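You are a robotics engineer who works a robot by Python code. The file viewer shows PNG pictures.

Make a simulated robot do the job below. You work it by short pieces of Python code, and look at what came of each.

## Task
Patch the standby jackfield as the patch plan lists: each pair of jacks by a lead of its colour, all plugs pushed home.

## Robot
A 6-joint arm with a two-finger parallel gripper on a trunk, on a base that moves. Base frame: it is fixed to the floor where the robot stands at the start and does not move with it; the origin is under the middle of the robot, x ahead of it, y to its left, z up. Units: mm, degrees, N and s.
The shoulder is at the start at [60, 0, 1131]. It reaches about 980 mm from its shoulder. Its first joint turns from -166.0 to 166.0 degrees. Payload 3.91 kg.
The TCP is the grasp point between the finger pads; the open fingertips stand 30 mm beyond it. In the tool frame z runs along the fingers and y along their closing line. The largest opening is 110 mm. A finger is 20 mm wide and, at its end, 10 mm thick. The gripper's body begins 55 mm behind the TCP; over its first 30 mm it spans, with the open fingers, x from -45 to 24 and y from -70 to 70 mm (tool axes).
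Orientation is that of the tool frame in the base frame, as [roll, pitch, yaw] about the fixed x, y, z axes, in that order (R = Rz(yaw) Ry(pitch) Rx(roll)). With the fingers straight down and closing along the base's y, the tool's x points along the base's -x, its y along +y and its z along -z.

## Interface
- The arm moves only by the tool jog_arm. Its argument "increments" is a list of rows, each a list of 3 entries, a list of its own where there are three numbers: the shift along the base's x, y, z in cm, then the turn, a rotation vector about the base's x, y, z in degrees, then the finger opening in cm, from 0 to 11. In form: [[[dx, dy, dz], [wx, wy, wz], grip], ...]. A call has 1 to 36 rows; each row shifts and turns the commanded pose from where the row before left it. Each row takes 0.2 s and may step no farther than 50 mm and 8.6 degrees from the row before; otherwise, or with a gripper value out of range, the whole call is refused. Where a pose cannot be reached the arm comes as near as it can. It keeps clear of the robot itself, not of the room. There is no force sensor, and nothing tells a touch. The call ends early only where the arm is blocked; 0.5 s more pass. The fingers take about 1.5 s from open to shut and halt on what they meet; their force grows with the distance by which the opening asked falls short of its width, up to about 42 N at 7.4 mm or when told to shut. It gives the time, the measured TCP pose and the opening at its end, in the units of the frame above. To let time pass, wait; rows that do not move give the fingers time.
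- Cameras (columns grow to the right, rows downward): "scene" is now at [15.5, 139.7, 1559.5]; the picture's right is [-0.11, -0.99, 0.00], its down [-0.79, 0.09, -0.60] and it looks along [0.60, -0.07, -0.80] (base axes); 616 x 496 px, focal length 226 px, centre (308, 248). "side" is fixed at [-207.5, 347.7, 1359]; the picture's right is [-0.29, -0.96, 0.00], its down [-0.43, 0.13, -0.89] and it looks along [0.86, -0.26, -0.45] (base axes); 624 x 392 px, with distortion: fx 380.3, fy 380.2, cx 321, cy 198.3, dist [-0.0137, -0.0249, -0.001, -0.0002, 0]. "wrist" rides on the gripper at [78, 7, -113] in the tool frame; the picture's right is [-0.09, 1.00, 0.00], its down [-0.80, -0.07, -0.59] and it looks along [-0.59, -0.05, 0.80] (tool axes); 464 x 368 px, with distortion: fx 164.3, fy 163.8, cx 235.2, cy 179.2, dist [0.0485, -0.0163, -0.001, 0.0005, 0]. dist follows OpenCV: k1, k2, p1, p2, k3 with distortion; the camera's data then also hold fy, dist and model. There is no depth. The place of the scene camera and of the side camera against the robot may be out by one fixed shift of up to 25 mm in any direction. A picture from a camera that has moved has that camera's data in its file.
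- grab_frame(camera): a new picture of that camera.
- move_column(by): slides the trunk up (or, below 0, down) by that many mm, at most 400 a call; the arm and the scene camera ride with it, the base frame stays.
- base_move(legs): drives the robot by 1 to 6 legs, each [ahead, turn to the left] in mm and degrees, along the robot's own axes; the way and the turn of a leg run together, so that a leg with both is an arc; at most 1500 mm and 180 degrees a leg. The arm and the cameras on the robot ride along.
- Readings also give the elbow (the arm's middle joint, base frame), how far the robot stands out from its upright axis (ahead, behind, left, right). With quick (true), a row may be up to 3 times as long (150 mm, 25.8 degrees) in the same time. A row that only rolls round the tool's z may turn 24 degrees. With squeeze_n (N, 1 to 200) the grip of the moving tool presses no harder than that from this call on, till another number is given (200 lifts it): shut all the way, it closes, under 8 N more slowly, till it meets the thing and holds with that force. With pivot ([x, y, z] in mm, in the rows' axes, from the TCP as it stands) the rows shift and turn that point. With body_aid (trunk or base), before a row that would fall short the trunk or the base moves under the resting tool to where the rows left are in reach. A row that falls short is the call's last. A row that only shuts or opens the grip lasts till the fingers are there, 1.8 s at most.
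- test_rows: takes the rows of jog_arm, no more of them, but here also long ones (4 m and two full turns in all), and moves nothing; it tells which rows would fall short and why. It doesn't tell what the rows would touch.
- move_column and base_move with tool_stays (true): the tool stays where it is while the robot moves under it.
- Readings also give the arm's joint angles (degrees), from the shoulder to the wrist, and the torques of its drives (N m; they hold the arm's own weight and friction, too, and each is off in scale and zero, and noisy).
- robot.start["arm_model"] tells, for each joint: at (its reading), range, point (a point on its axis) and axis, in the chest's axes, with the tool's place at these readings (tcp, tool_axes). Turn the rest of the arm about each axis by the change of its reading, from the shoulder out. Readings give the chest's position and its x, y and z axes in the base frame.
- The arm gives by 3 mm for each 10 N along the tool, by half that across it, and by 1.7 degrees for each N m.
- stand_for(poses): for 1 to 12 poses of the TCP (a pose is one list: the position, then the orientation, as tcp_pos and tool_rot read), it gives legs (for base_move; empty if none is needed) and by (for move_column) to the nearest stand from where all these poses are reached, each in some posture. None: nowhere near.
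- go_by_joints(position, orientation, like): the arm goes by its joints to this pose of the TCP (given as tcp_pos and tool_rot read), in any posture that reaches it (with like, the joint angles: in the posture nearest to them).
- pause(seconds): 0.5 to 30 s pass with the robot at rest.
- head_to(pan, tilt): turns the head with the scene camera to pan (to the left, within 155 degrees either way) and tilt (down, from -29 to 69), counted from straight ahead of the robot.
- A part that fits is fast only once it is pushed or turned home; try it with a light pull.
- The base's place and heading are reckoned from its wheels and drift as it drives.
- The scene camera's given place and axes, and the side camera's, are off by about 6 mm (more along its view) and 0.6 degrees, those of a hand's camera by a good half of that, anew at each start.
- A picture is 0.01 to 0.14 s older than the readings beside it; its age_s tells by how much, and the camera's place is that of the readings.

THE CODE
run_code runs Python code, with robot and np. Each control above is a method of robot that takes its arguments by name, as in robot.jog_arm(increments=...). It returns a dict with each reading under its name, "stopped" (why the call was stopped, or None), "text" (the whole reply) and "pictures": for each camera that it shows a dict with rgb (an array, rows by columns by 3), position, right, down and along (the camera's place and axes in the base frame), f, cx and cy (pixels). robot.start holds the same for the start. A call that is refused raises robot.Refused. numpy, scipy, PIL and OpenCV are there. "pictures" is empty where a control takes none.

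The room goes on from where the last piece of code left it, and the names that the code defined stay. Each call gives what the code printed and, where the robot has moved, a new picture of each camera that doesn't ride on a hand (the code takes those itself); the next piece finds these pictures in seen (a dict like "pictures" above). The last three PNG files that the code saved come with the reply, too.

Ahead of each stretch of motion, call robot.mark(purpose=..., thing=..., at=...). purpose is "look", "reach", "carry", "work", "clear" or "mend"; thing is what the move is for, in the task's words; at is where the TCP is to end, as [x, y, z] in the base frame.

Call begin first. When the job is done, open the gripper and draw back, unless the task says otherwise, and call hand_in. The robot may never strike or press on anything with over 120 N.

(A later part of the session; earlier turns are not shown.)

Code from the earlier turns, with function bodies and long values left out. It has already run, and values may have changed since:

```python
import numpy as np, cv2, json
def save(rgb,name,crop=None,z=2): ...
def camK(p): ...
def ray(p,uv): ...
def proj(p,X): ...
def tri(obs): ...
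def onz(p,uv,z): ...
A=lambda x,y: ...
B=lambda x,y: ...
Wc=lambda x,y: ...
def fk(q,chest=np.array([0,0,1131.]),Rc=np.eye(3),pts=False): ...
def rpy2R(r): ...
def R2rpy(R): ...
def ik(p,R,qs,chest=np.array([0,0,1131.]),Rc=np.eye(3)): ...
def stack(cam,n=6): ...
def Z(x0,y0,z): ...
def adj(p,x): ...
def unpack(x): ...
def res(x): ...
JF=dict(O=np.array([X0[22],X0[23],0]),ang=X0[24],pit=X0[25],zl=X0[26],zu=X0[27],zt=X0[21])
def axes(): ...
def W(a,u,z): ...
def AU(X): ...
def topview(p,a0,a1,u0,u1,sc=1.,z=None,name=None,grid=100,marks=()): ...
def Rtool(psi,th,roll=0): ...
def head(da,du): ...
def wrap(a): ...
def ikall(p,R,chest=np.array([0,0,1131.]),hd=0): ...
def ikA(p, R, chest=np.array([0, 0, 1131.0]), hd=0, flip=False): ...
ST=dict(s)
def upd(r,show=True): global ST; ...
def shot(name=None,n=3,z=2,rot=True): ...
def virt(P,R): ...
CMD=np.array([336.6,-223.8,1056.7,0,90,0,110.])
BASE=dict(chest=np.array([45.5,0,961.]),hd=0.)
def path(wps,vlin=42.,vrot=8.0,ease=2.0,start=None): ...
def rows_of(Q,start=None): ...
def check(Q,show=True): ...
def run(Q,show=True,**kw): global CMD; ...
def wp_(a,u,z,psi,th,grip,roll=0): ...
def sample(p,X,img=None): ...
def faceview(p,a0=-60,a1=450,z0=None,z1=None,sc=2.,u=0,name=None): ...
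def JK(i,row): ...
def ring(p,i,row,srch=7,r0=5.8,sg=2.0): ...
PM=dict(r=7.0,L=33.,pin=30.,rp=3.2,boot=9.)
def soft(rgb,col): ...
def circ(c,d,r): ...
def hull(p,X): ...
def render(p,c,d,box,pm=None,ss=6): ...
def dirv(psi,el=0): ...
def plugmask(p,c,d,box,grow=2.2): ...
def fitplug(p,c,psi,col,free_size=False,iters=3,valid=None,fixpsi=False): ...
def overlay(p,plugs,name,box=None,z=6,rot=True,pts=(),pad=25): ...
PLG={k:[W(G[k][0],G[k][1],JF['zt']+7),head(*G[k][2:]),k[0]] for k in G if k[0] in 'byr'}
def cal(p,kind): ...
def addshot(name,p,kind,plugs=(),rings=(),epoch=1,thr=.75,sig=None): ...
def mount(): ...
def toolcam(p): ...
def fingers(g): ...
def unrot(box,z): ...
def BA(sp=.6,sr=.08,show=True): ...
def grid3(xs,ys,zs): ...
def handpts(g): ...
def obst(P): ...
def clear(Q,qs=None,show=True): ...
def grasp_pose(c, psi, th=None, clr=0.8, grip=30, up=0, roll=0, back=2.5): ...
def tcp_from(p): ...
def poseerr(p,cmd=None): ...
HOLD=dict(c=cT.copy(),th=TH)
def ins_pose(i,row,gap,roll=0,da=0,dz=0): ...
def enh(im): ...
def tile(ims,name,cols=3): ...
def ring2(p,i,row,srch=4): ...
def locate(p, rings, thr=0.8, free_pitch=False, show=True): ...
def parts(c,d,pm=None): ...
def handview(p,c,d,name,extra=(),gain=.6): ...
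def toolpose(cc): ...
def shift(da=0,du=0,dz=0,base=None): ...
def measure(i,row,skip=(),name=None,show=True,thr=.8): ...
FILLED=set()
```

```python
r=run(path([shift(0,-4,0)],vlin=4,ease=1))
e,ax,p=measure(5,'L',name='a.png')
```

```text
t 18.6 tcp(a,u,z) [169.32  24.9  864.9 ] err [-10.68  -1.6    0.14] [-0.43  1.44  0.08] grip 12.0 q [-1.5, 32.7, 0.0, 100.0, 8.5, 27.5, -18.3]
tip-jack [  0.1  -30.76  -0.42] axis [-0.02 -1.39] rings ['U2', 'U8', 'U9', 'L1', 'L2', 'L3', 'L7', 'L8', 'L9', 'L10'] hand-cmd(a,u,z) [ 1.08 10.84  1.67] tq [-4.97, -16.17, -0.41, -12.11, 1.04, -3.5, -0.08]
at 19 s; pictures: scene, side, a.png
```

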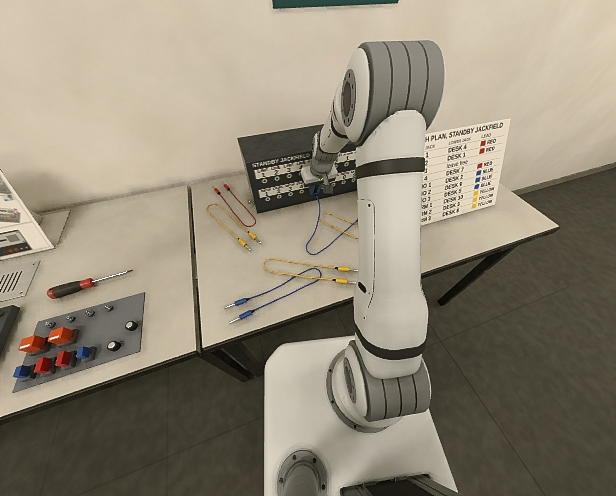

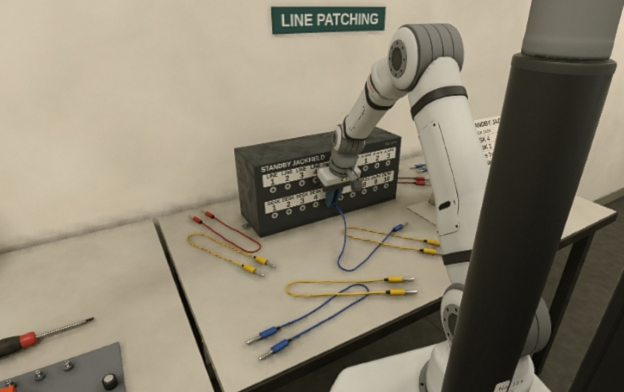

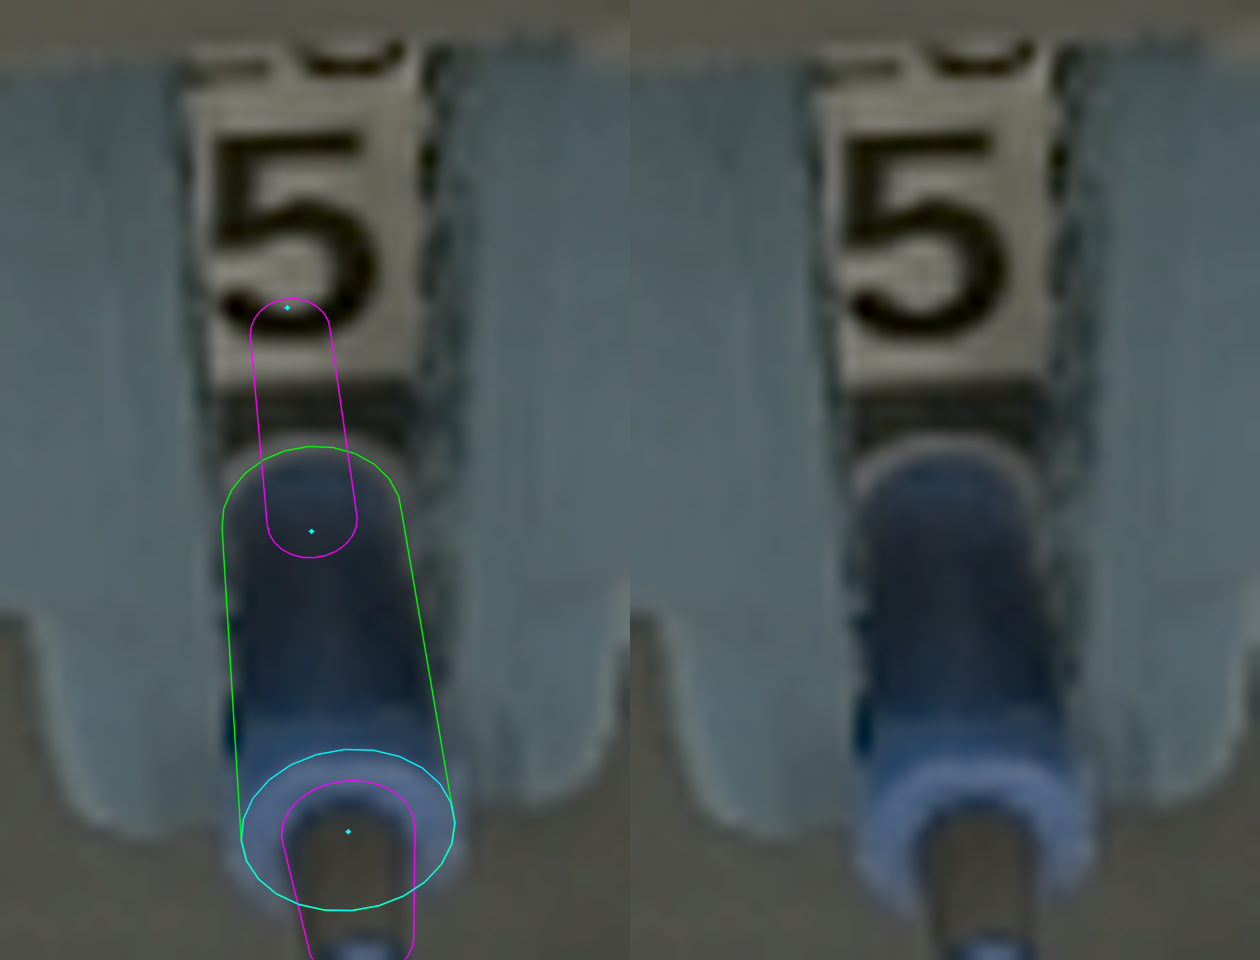

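```python
r=run(path([shift(0,12.5,0)],vlin=7,ease=1))
e,ax,p=measure(5,'L',name='a.png')
```

```text
t 19.5 tcp(a,u,z) [169.26  25.6  864.2 ] err [ 0.79  1.13 -0.56] [-0.25 -0.16 -0.  ] grip 12.0 q [-1.4, 31.8, 0.0, 101.9, 10.0, 24.9, -19.9]
tip-jack [  0.08 -30.77   0.29] axis [ 0.02 -0.15] rings ['U2', 'U8', 'U9', 'L1', 'L2', 'L3', 'L7', 'L8', 'L9', 'L10'] hand-cmd(a,u,z) [ 0.97 -1.09  1.17] tq [-0.9, -14.67, -0.48, -3.04, 0.06, 0.29, -0.04]
at 20 s; pictures: scene, side, a.png
```

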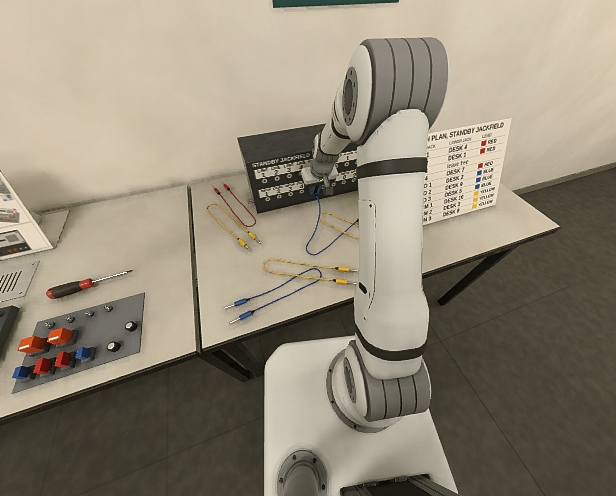

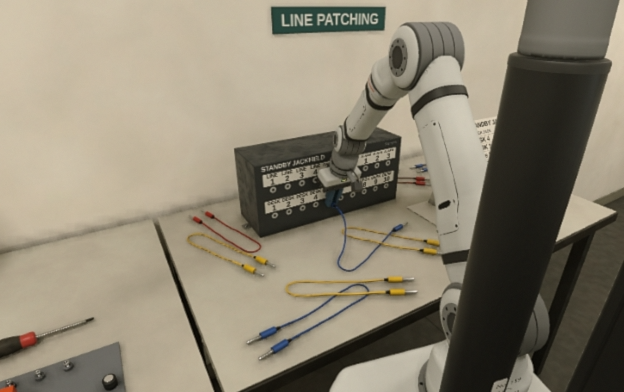

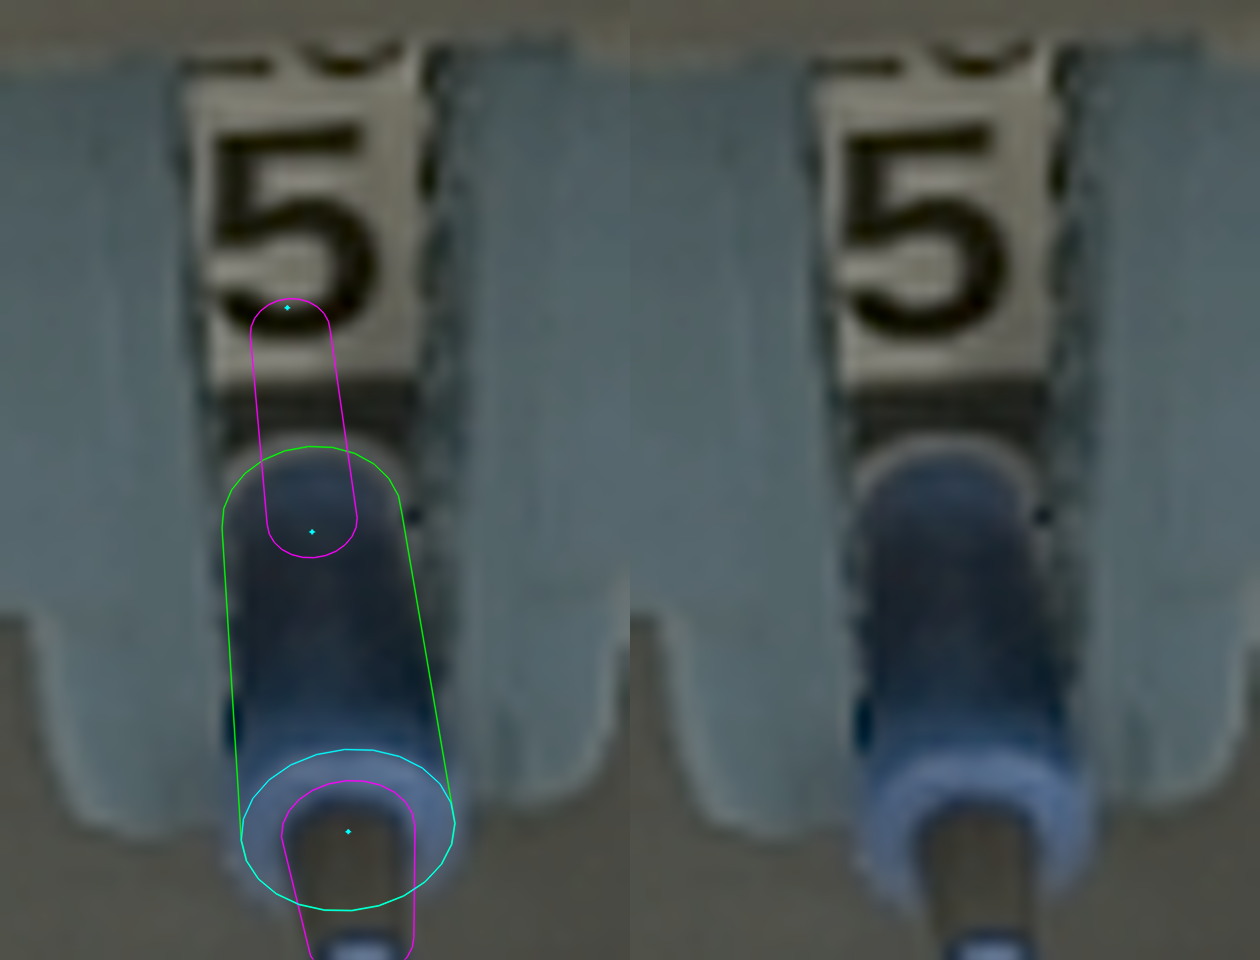

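```python
FILLED.add(('L',5))
def views(a0=-300,a1=500,u0=-60,u1=440,sc=1.5,marks=(),n=3):
    Sx=cal(stack('scene',n)[0],'s');Dx=cal(stack('side',n)[0],'d')
    topview(Sx,a0,a1,u0,u1,sc,name='a.png',marks=marks);topview(Dx,a0,a1,u0,u1,sc,name='b.png',marks=marks);return Sx,Dx
Sx,Dx=views()
save(p['rgb'][::-1,::-1],'w.png')
```

```text
at 20 s; pictures: a.png, b.png, w.png
```

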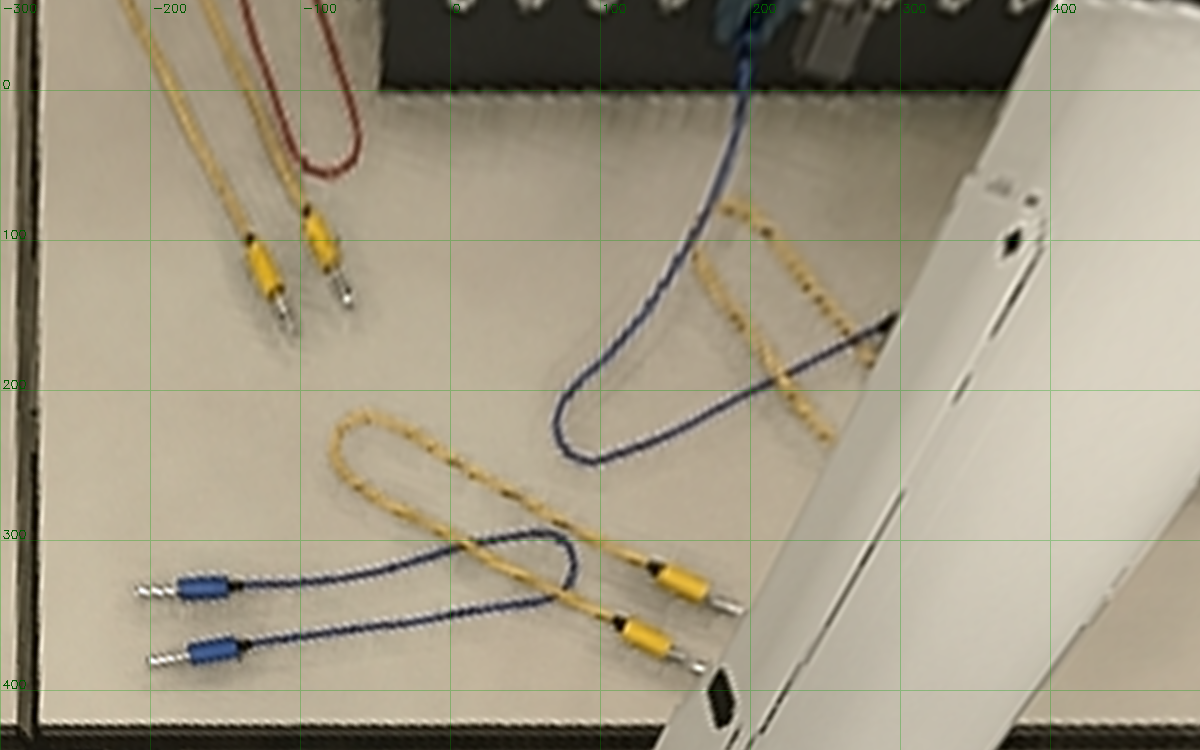

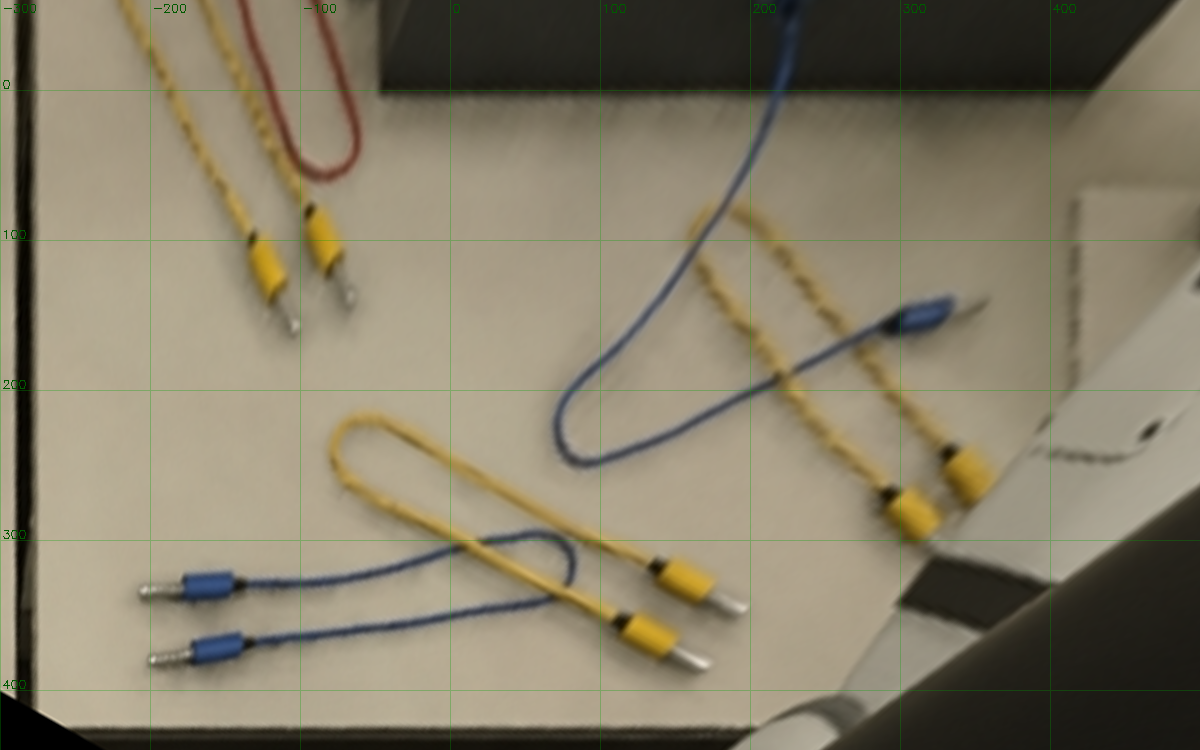

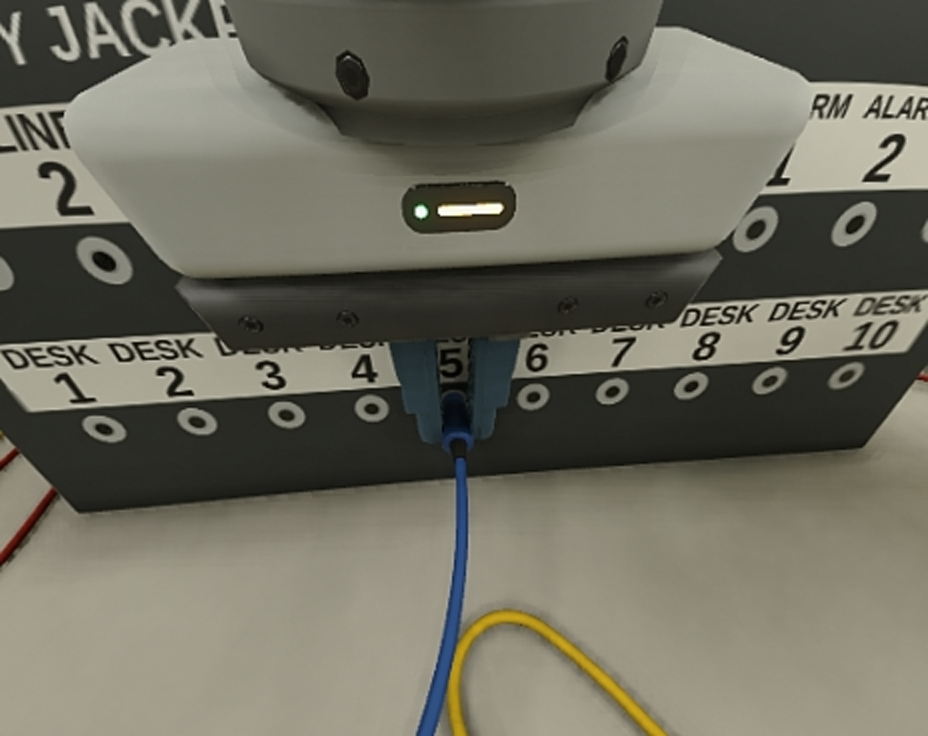

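```python
def release(nxt,via=(),thing='',out=(0,14,42),opening=26,vlin=42,dry=False,**kw):
    o=CMD.copy();o[6]=opening;up=shift(*out,base=o);up[6]=opening
    Q=path([up]+list(via)+[nxt],start=o,vlin=vlin,**kw);c=clear(Q)
    if dry or c is None: return Q
    robot.mark(purpose='clear',thing='plug just pushed home',at=up[:3].round().tolist())
    r=run([o],False)
    robot.mark(purpose='reach',thing=thing,at=(nxt[:3]-[0,0,45]).round().tolist())
    return run(Q)
def pregrasp(k,up=45,**kw): return grasp_pose(PLG[k][0],PLG[k][1],up=up,**kw)
def look_plug(k,name='w.png',pad=22,others=()):
    p=shot(n=3);c_=cal(p,'w');o=[]
    for kk in (k,)+tuple(others):
        c,ps,e,pm=fitplug(c_,*PLG[kk],iters=4);print(kk,'at',AU(c),'moved',(AU(c)-AU(PLG[kk][0]))[:2],'psi',round(ps,1),'was',round(PLG[kk][1],1),'rms',round(e,2));PLG[kk][0]=c;PLG[kk][1]=ps;o.append((c,dirv(ps)))
    g=grasp_pose(PLG[k][0],PLG[k][1],th=CMD[4],roll=CMD[5],grip=CMD[6]);R=Rtool(*g[3:6]);h=g[6]/2
    fp=[np.array([[10,sg*h,30],[10,sg*(h+10),30],[-10,sg*(h+10),30],[-10,sg*h,30],[10,sg*h,30]])@R.T+g[:3] for sg in(1,-1)]
    overlay(c_,o,name,box=(110,10,360,205),z=4,pts=fp);print('pose err',*poseerr(p));return p
PLG['yelM2'][1]=-129.5
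nx=pregrasp('yelM2');via=[wp_(235,150,925,-55,68,30)]
Q=release(nx,via,dry=True)
r=release(nx,via,'middle yellow lead, first plug')
p=look_plug('yelM2')
```

```text
rows 21 ok min [ -1.  18.   0. 102. -30.  26. -20.] max [ 12.  30.   0. 118.  10.  52. 136.] min|J6| 26.0 step 13.0
clear[box,card,wall,table] fingers [  8.9 101.6 270.9  45.8] body [  8.  85. 270. 119.] cam/wrist [ 35. 130. 296. 134.] arm [ 69. 136. 308. 208.]
rows 21 ok min [ -1.  18.   0. 102. -30.  26. -20.] max [ 12.  30.   0. 118.  10.  52. 136.] min|J6| 26.0 step 13.0
clear[box,card,wall,table] fingers [  8.9 101.6 270.9  45.8] body [  8.  85. 270. 119.] cam/wrist [ 35. 130. 296. 134.] arm [ 69. 136. 308. 208.]
t 25.0 tcp(a,u,z) [296.73 276.67 857.3 ] err [ 0.06  0.63 -0.3 ] [ 0.15 -0.13  0.1 ] grip 29.9 q [11.7, 23.5, 0.0, 118.2, -24.8, 51.6, 135.5]
yelM2 at [301.97 287.69 786.64] moved [-1.59  2.66] psi -123.4 was -129.5 rms 0.16
pose err [-0.46  2.05  0.31] [ 0.18 -0.23  0.05]
at 25 s; pictures: scene, side, w.png
```

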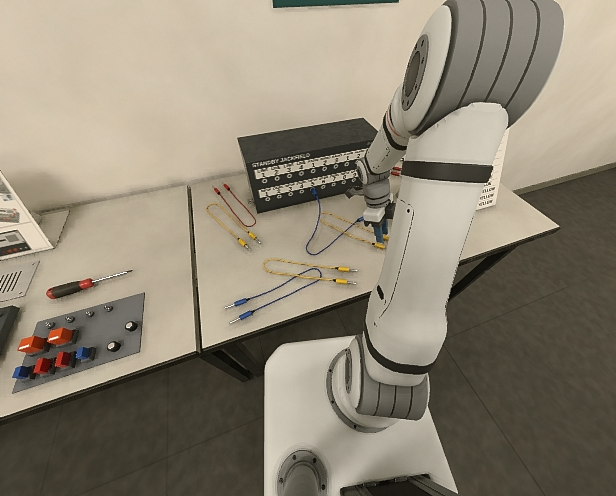

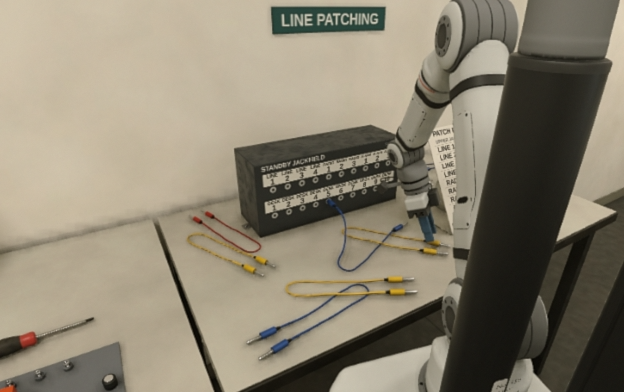

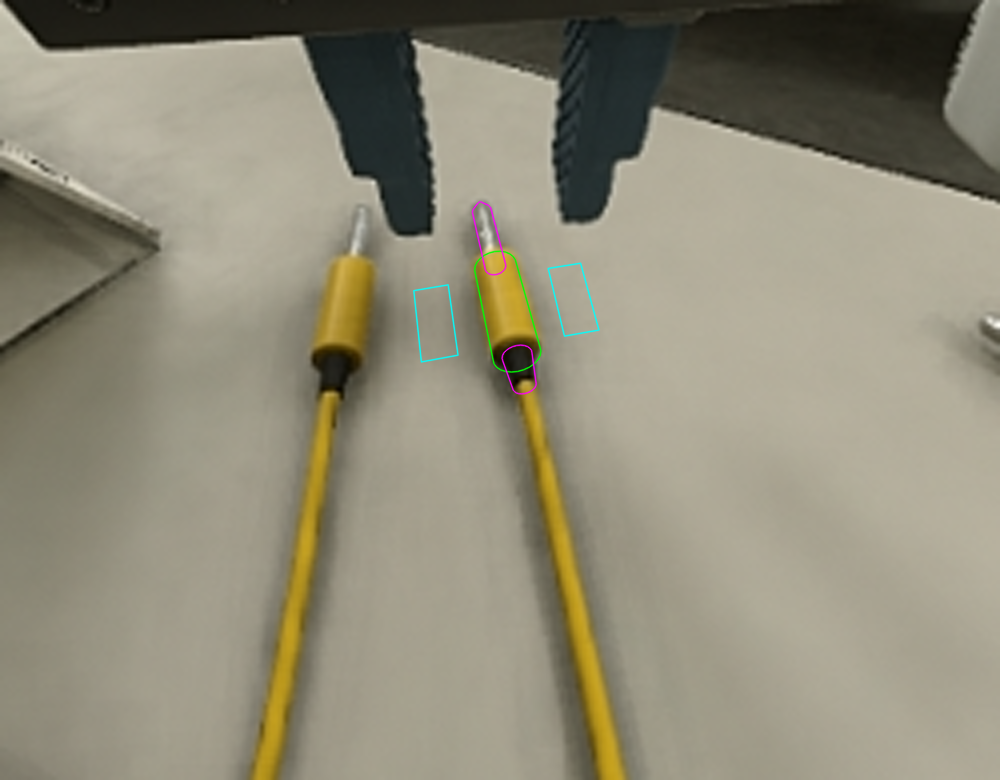

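```python
def grab(k,p,clr=.9,back=2.5,dpsi=0):
    e,_=poseerr(p);th=CMD[4];psi=CMD[3]+wrap(PLG[k][1]+dpsi-CMD[3])
    g=grasp_pose(PLG[k][0],psi,th=th,clr=clr,grip=CMD[6],roll=CMD[5],back=back);g0=g.copy();g[:3]-=np.r_[e[:2],.6]
    m=g.copy();m[2]+=16
    Q=path([m,g],vlin=18,ease=1.2);c=g.copy();c[6]=0
    assert clear(Q,show=False) is not None
    r=run(np.r_[Q,[g],[c]]);p=shot(n=3);P,R=tcp_from(p);print('pose err',*poseerr(p),'corner z',((P+R@[10,0,30])[2]-JF['zt']).round(2))
    c=R.T@(PLG[k][0]-P);c[1]=0;cn=Rtool(*g0[3:6]).T@(PLG[k][0]-g0[:3]);cn[1]=0
    HOLD.clear();HOLD.update(c=(c+cn)/2,th=th,k=k,p=p);print('hold',c,cn)
    assert 10<ST['grip_width']<14.5,'grip width'
    return p
def carry(i,row,via,thing,gap=7,roll=0,lift=(0,0,40),vlin=36,dry=False,off=(.9,.7,1.0),**kw):
    tgt=shift(-off[0],-off[1],-off[2]+.3,base=ins_pose(i,row,gap,roll));pre=shift(0,18,10,base=tgt)
    Q=path([shift(*lift)]+list(via)+[pre,tgt],vlin=vlin,**kw);c=clear(Q);clear([ins_pose(i,row,-31,roll)],qs=check(Q,False)[-1:])
    if dry: return Q
    robot.mark(purpose='carry',thing=thing,at=ins_pose(i,row,-31,roll)[:3].round().tolist())
    r=run(Q);HOLD.update(i=i,row=row,thing=thing)
    e,ax,p=measure(i,row,name='a.png');save(p['rgb'][::-1,::-1],'w.png');return e,ax,p
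p=grab('yelM2',p)
e,ax,p=carry(8,'L',[wp_(280,190,900,-55,68,0)],'yellow lead to DESK 8')
```

```text
t 26.8 tcp(a,u,z) [293.62 280.78 813.3 ] err [-1.21  3.27  1.2 ] [ 0.08 -0.06 -0.17] grip 12.0 q [11.2, 27.6, 0.0, 121.2, -29.6, 44.0, 136.3]
pose err [-0.83  3.4   0.89] [ 0.13 -0.07 -0.28] corner z 1.18
hold [-0.47  0.   28.58] [ 0.34  0.   27.97]
rows 22 ok min [  6.  17.   0. 100. -33.  22. -43.] max [ 14.  32.   0. 121.  21.  50. 135.] min|J6| 22.0 step 16.0
clear[box,card,wall,table] fingers [ 42.4 106.  304.4   8.9] body [ 42.  54. 304.  83.] cam/wrist [ 68.  76. 330.  97.] arm [ 94.  67. 342. 171.]
clear[box,card,wall,table] fingers [  5.1 139.4 267.1  53.9] body [  5.  75. 267. 127.] cam/wrist [ 30.  76. 292. 142.] arm [ 94.  67. 342. 215.]
t 31.7 tcp(a,u,z) [297.25  64.18 866.3 ] err [-1.5   1.07  1.31] [-0.2   0.06 -0.36] grip 12.0 q [12.8, 32.3, 0.0, 100.6, 19.5, 28.5, -41.2]
tip-jack [-0.28  7.34  1.68] axis [ 0.33 -0.2 ] rings ['U4', 'L3', 'L4', 'L6', 'L10'] hand-cmd(a,u,z) [0.25 0.95 2.58] tq [-0.62, -16.1, -0.18, -4.58, 0.25, -0.37, -0.07]
at 32 s; pictures: scene, side, a.png, w.png
```

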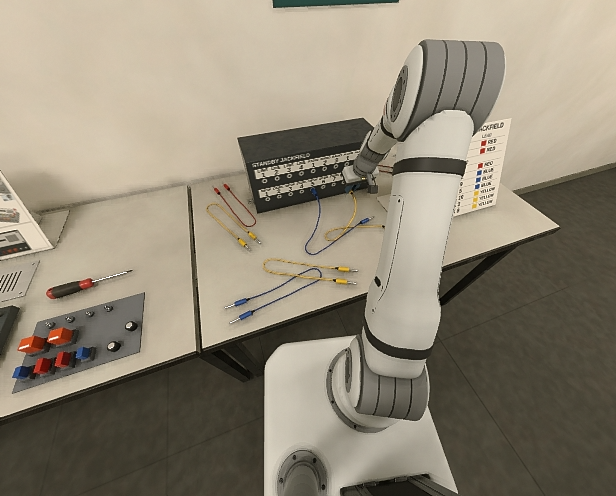

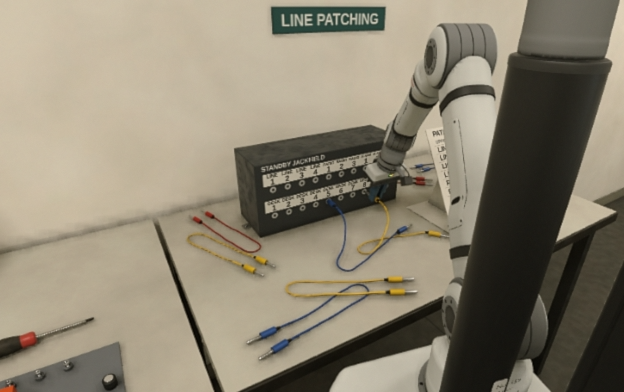

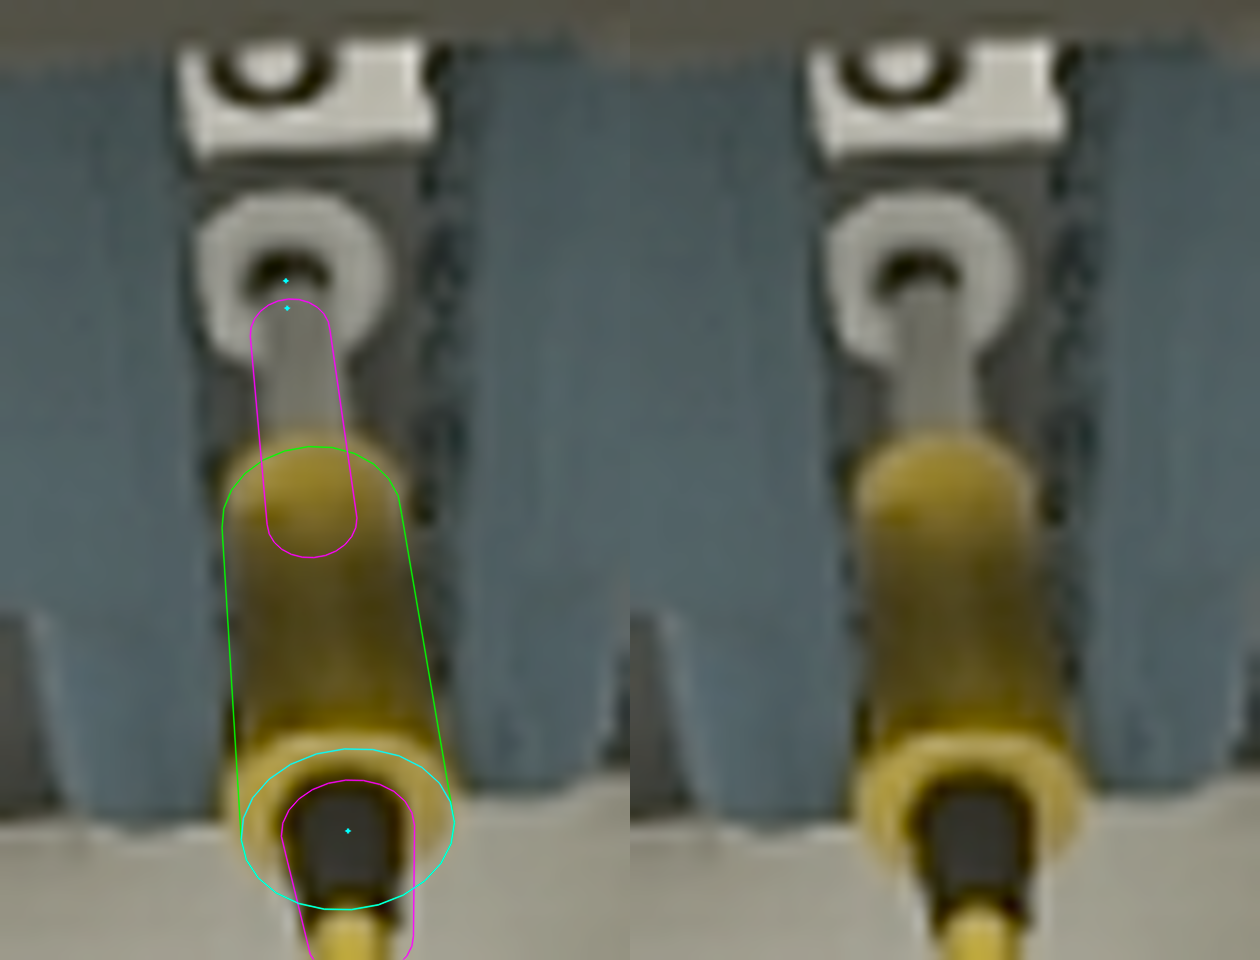

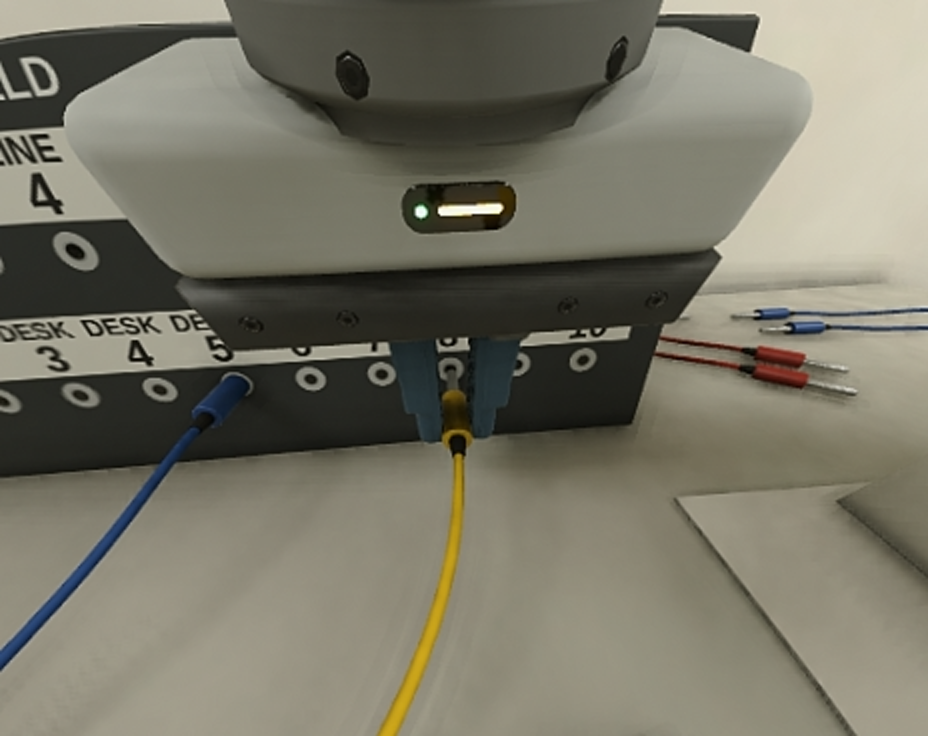

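```python
def force():
    return np.array(ST['joint torques'])
def reseat(dx=0,dy=0,dyr=None):
    # dx, dy: zoomed px by which the pin lies right of / above its place in a picture where the model is true (tip 7 px under the drawn tip)
    t=np.radians(HOLD['th']);d=np.array([-np.sin(t),0,np.cos(t)]);upv=np.array([-np.cos(t),0,-np.sin(t)])
    k=dy/15.;HOLD['c']=HOLD['c']+d*(1.15*k)+upv*(.55*k-.3)+np.array([0,-dx/15*1.2,0])
def enter(depth=8,name='a.png',dz=0,da=0):
    i,row=HOLD['i'],HOLD['row'];e,ax,p=measure(i,row,show=False);HOLD['lag0']=None
    robot.mark(purpose='work',thing='push home: '+HOLD['thing'],at=shift(-e[0],-e[1]-31,-e[2])[:3].round().tolist())
    HOLD['tq0']=force();a=shift(-e[0]+da,-max(e[1]-2.5,0),-e[2]+dz);b=shift(-e[0]+da,-e[1]-depth,-e[2]+dz)
    Q=np.array([(CMD+a)/2*0+a+0,a*.65+b*.35,a*.3+b*.7,b]);Q=np.r_[[a*.6+CMD*.4],Q]
    print('correct',-e[0]+da,-e[2]+dz,'gap',e[1])
    run(Q,False);e,ax,p=measure(i,row,name=name);return e
def home(e,over=9.5,name='b.png'):
    i,row=HOLD['i'],HOLD['row']
    run(path([shift(0,-(30.5+e[1])-over,0)],vlin=8,ease=1),False);e1,ax,p=measure(i,row,name=name)
    return e1
def relax(over=9.5,pull=1.0,name=None):
    i,row=HOLD['i'],HOLD['row'];run(path([shift(0,over+pull,0)],vlin=8,ease=1),False);e2,ax,p=measure(i,row,name=name);FILLED.add((row,i));return e2
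reseat(5,21)
e=enter()
if e[1]<-6: e1=home(e)
```

```text
correct -0.12898015897712867 -2.1468366435548205 gap 5.733247887110326
tip-jack [-0.2  -7.93  1.08] axis [0.39 0.02] rings ['U4', 'L3', 'L4', 'L6', 'L10'] hand-cmd(a,u,z) [-0.03  1.12  3.43] tq [-2.21, -14.49, -0.58, -4.48, 0.17, -0.16, -0.06]
tip-jack [  0.22 -29.47   0.84] axis [ 0.33 -0.89] rings ['U5', 'L4', 'L6', 'L10'] hand-cmd(a,u,z) [ 0.48 11.24  4.11] tq [-10.37, -16.24, -0.41, -10.76, 2.02, -2.8, -0.04]
at 35 s; pictures: scene, side, a.png, b.png
```

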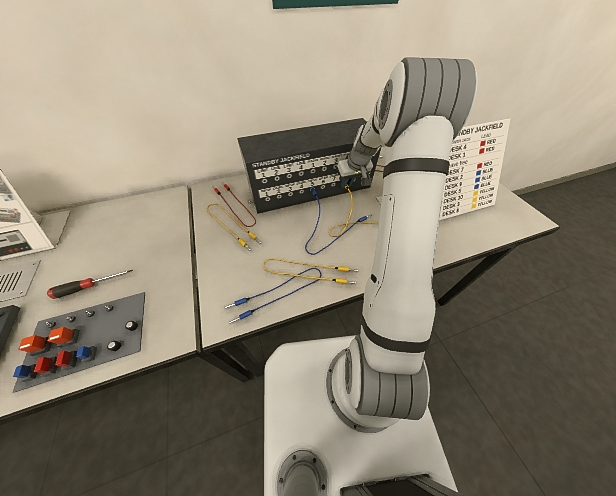

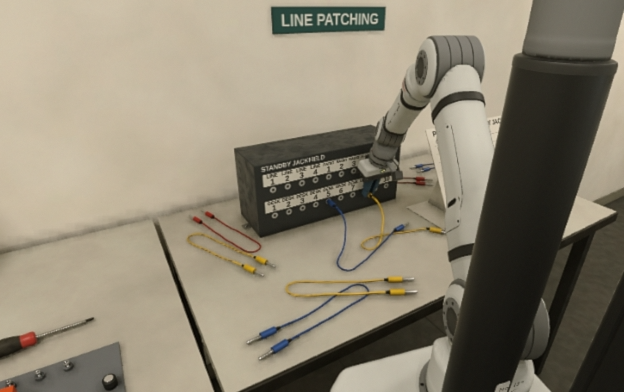

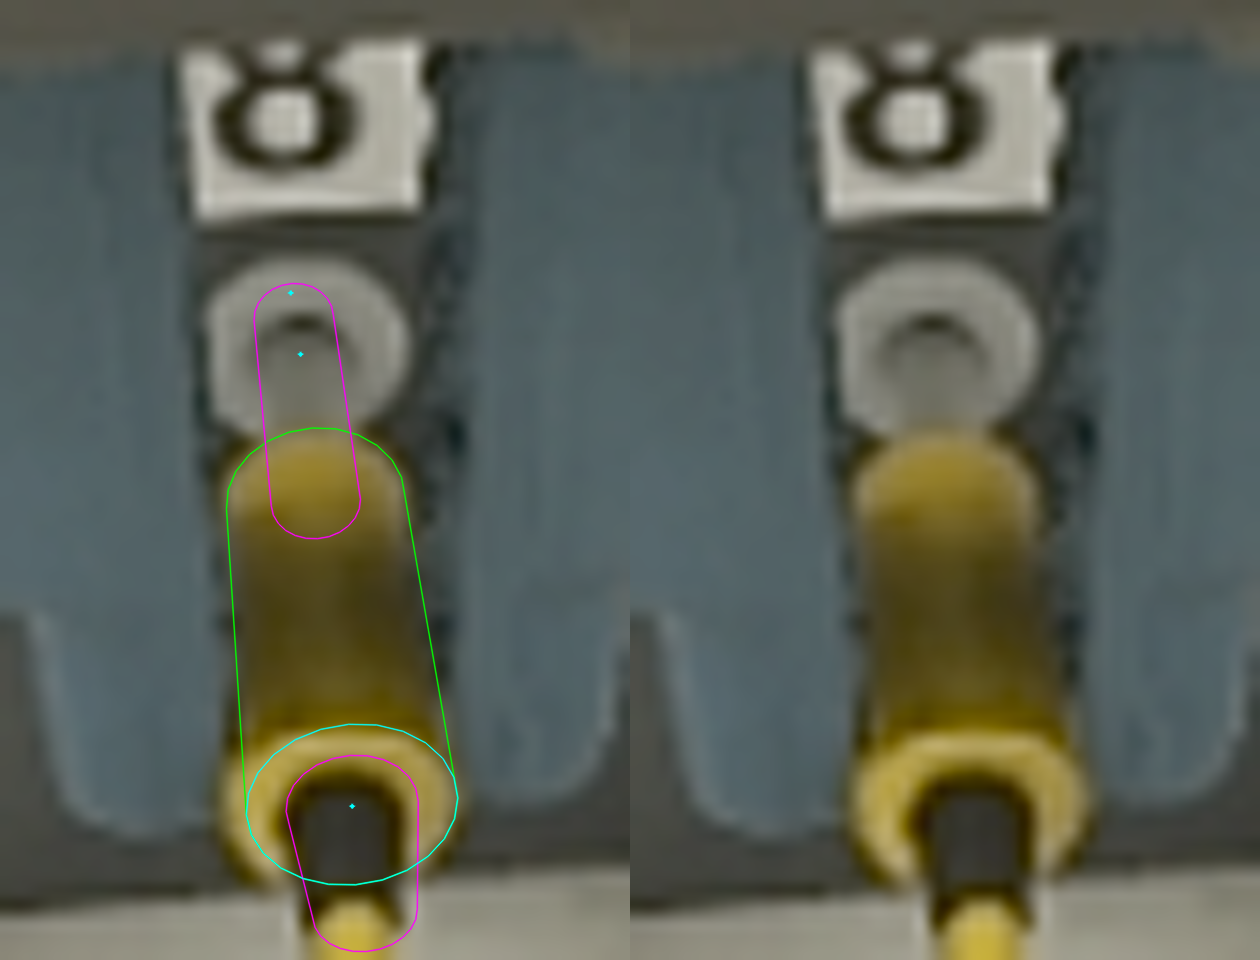

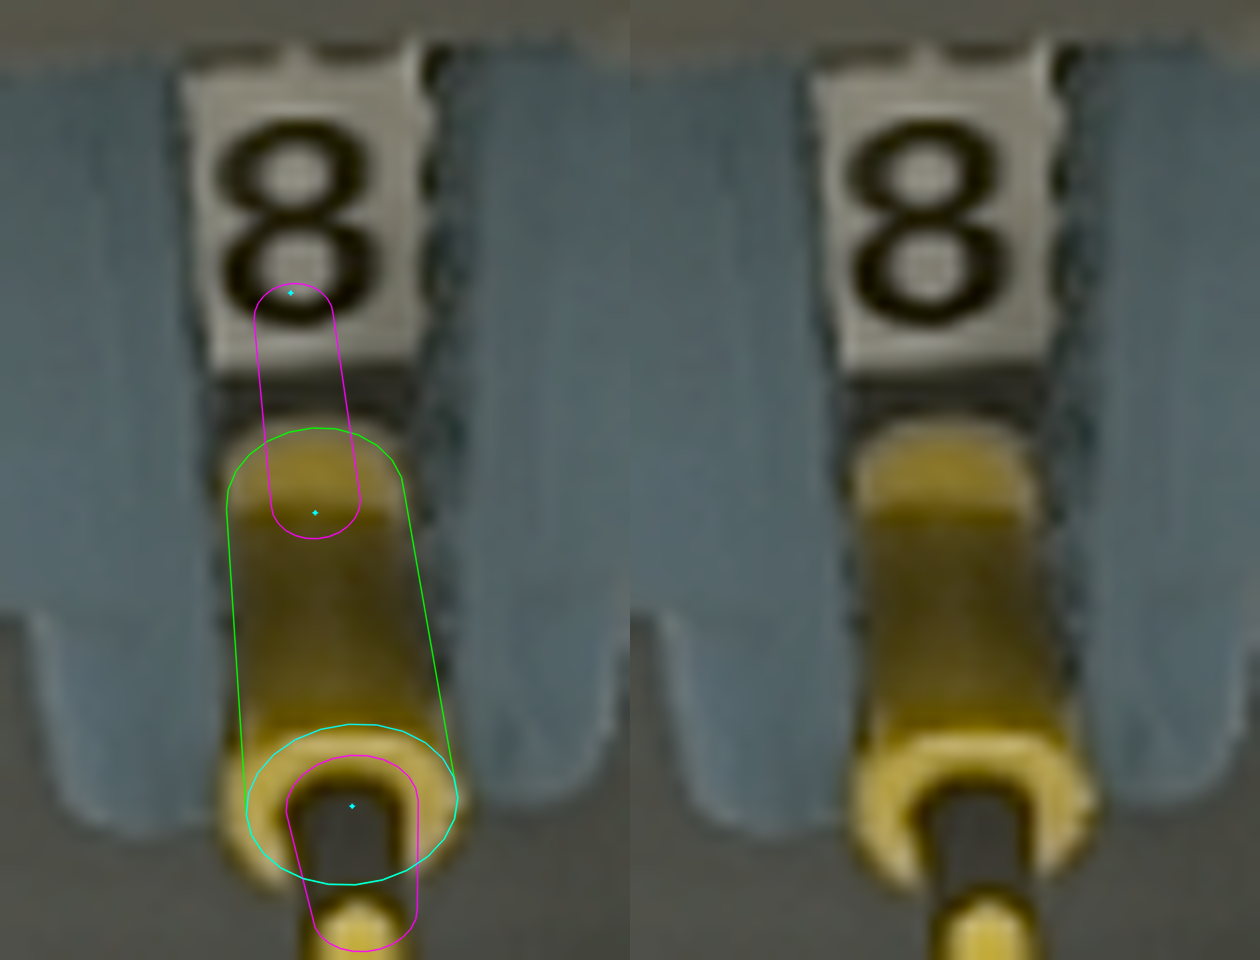

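```python
def reseat(dx=0,dy=0):
    t=np.radians(HOLD['th']);d=np.array([-np.sin(t),0,np.cos(t)]);upv=np.array([-np.cos(t),0,-np.sin(t)])
    k=dy/15.;HOLD['c']=HOLD['c']+d*(1.8*k+.4)+upv*(.2*k-.4)+np.array([0,-dx/15*1.2,0])
e2=relax(10.3,1.2)
Sx,Dx=views(u0=-260,sc=1.3)
```

```text
tip-jack [  0.49 -29.49   0.78] axis [ 0.37 -0.16] rings ['U5', 'L4', 'L6', 'L10'] hand-cmd(a,u,z) [0.65 0.05 3.31] tq [-2.51, -14.75, -0.4, -3.09, 0.33, 0.11, -0.11]
at 36 s; pictures: scene, side, a.png, b.png
```

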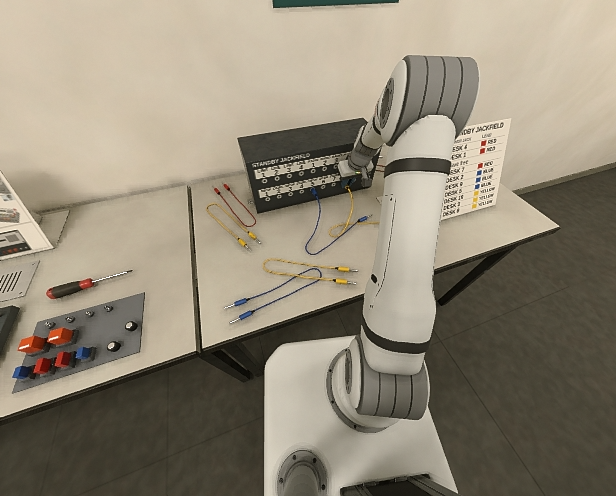

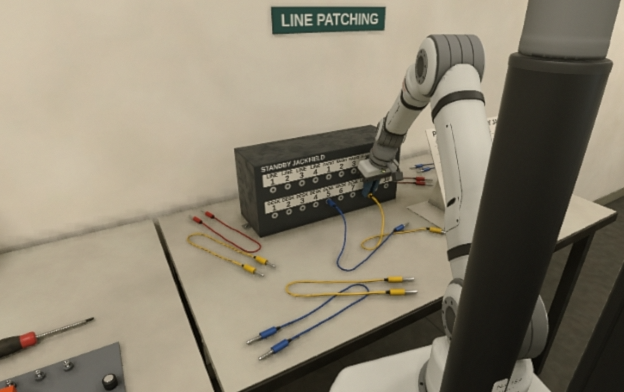

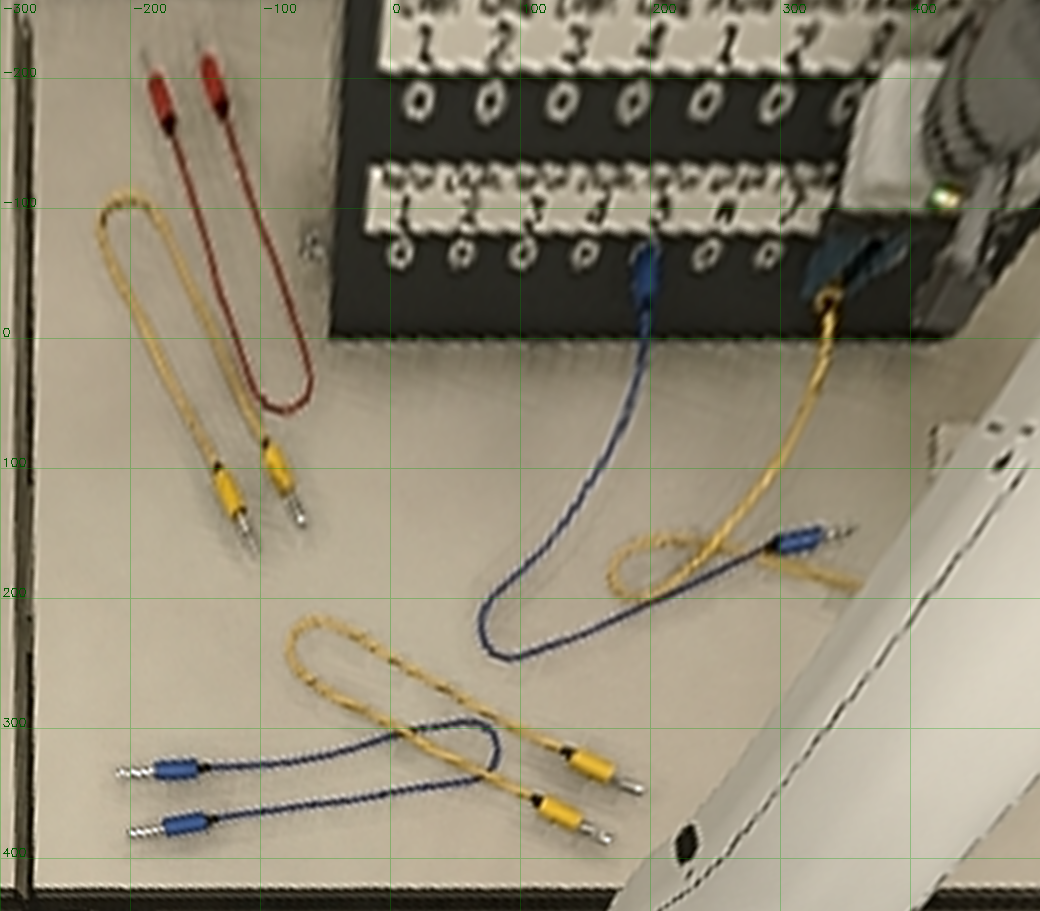

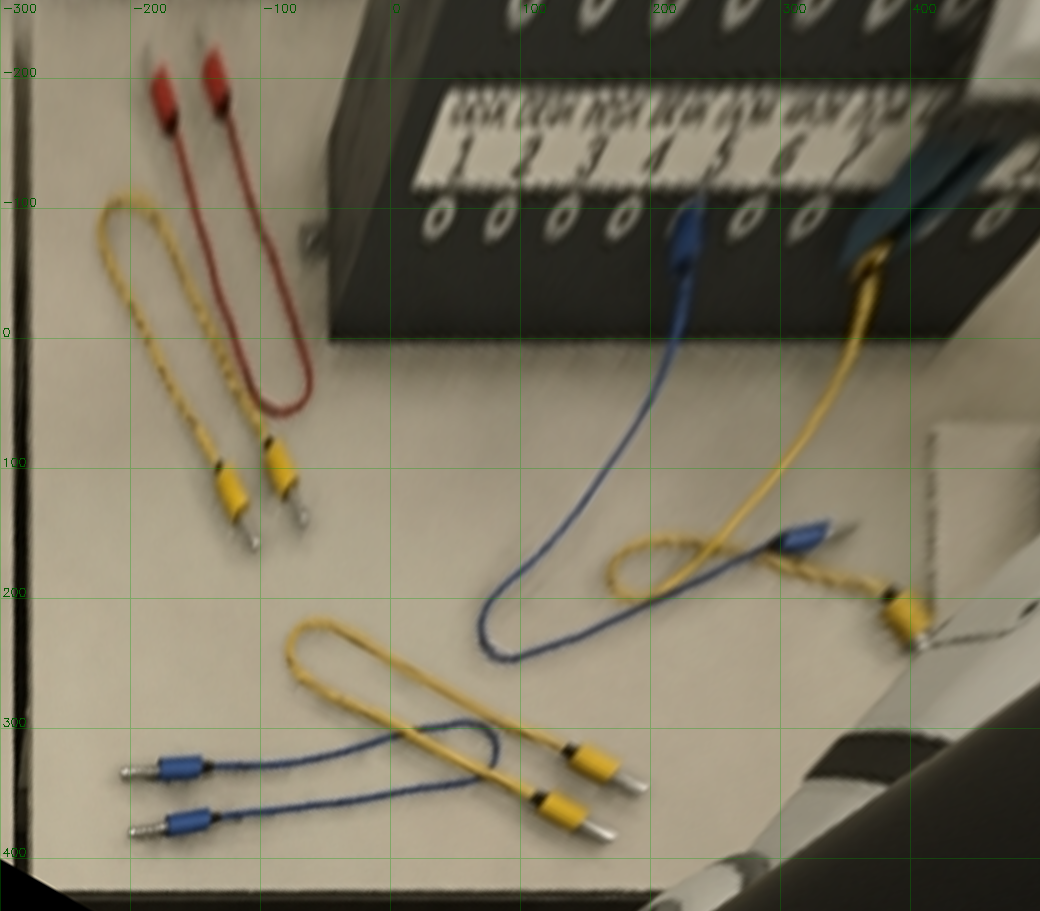

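```python
def guess(k,a,u,da,du): PLG[k]=[W(a,u,JF['zt']+PM['r']),head(da,du),k[0]]
guess('redL1',-175,-178,-.29,-.957)
for c_ in (Sx,Dx): print(AU(fitplug(c_,*PLG['redL1'],iters=4,fixpsi=True)[0]))
nx=pregrasp('redL1');via=[wp_(150,110,960,13,68,30),wp_(-110,70,950,25,68,30)]
Q=release(nx,via,dry=True);clear([pregrasp('redL1',0)],qs=check(Q,False)[-1:])
print(ikA(pregrasp('redL1',0)[:3],Rtool(*nx[3:6]),BASE['chest']))
```

```text
[-173.43 -172.7   786.64]
[-173.19 -172.98  786.64]
rows 21 ok min [-33.  13.   0.  35.  -4.  31. -38.] max [ 12.  67.   0. 113.  17.  57.  10.] min|J6| 31.0 step 12.0
clear[box,card,wall,table] fingers [ 10.7 109.8  66.9  45.8] body [ 10.  57.  63. 119.] cam/wrist [ 36.  76.  96. 134.] arm [ 55.  63. 107. 179.]
clear[box,card,wall,table] fingers [ 77.2 626.2  66.9   0.8] body [ 39. 575.  63.  74.] cam/wrist [ 56. 558.  96.  89.] arm [ 55. 421. 107. 179.]
[-29.33  68.95   0.    37.21   0.29  51.84  -0.75]
at 36 s; pictures: none, as the robot has not moved
```

```python
guess('redL1',-173.3,-173,-.29,-.957)
nx=pregrasp('redL1')
r=release(nx,via,'left red lead, first plug')
p=look_plug('redL1')
```

```text
rows 21 ok min [-33.  13.   0.  38.  -4.  31. -38.] max [ 12.  65.   0. 113.  17.  55.  10.] min|J6| 31.0 step 12.0
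clear[box,card,wall,table] fingers [ 10.7 110.   71.9  45.8] body [ 10.  57.  68. 119.] cam/wrist [ 36.  76. 101. 134.] arm [ 55.  63. 112. 186.]
t 41.3 tcp(a,u,z) [-170.68 -162.54  856.3 ] err [-0.7  0.2 -1.3] [-0.15  0.26 -0.14] grip 29.8 q [-29.3, 65.6, 0.0, 37.4, 0.2, 55.2, -0.6]
redL1 at [-177.18 -177.21  786.64] moved [-3.88 -4.21] psi 31.6 was 29.9 rms 0.1
pose err [1.15 0.43 0.69] [-0.01  0.22 -0.23]
at 41 s; pictures: scene, side, w.png
```

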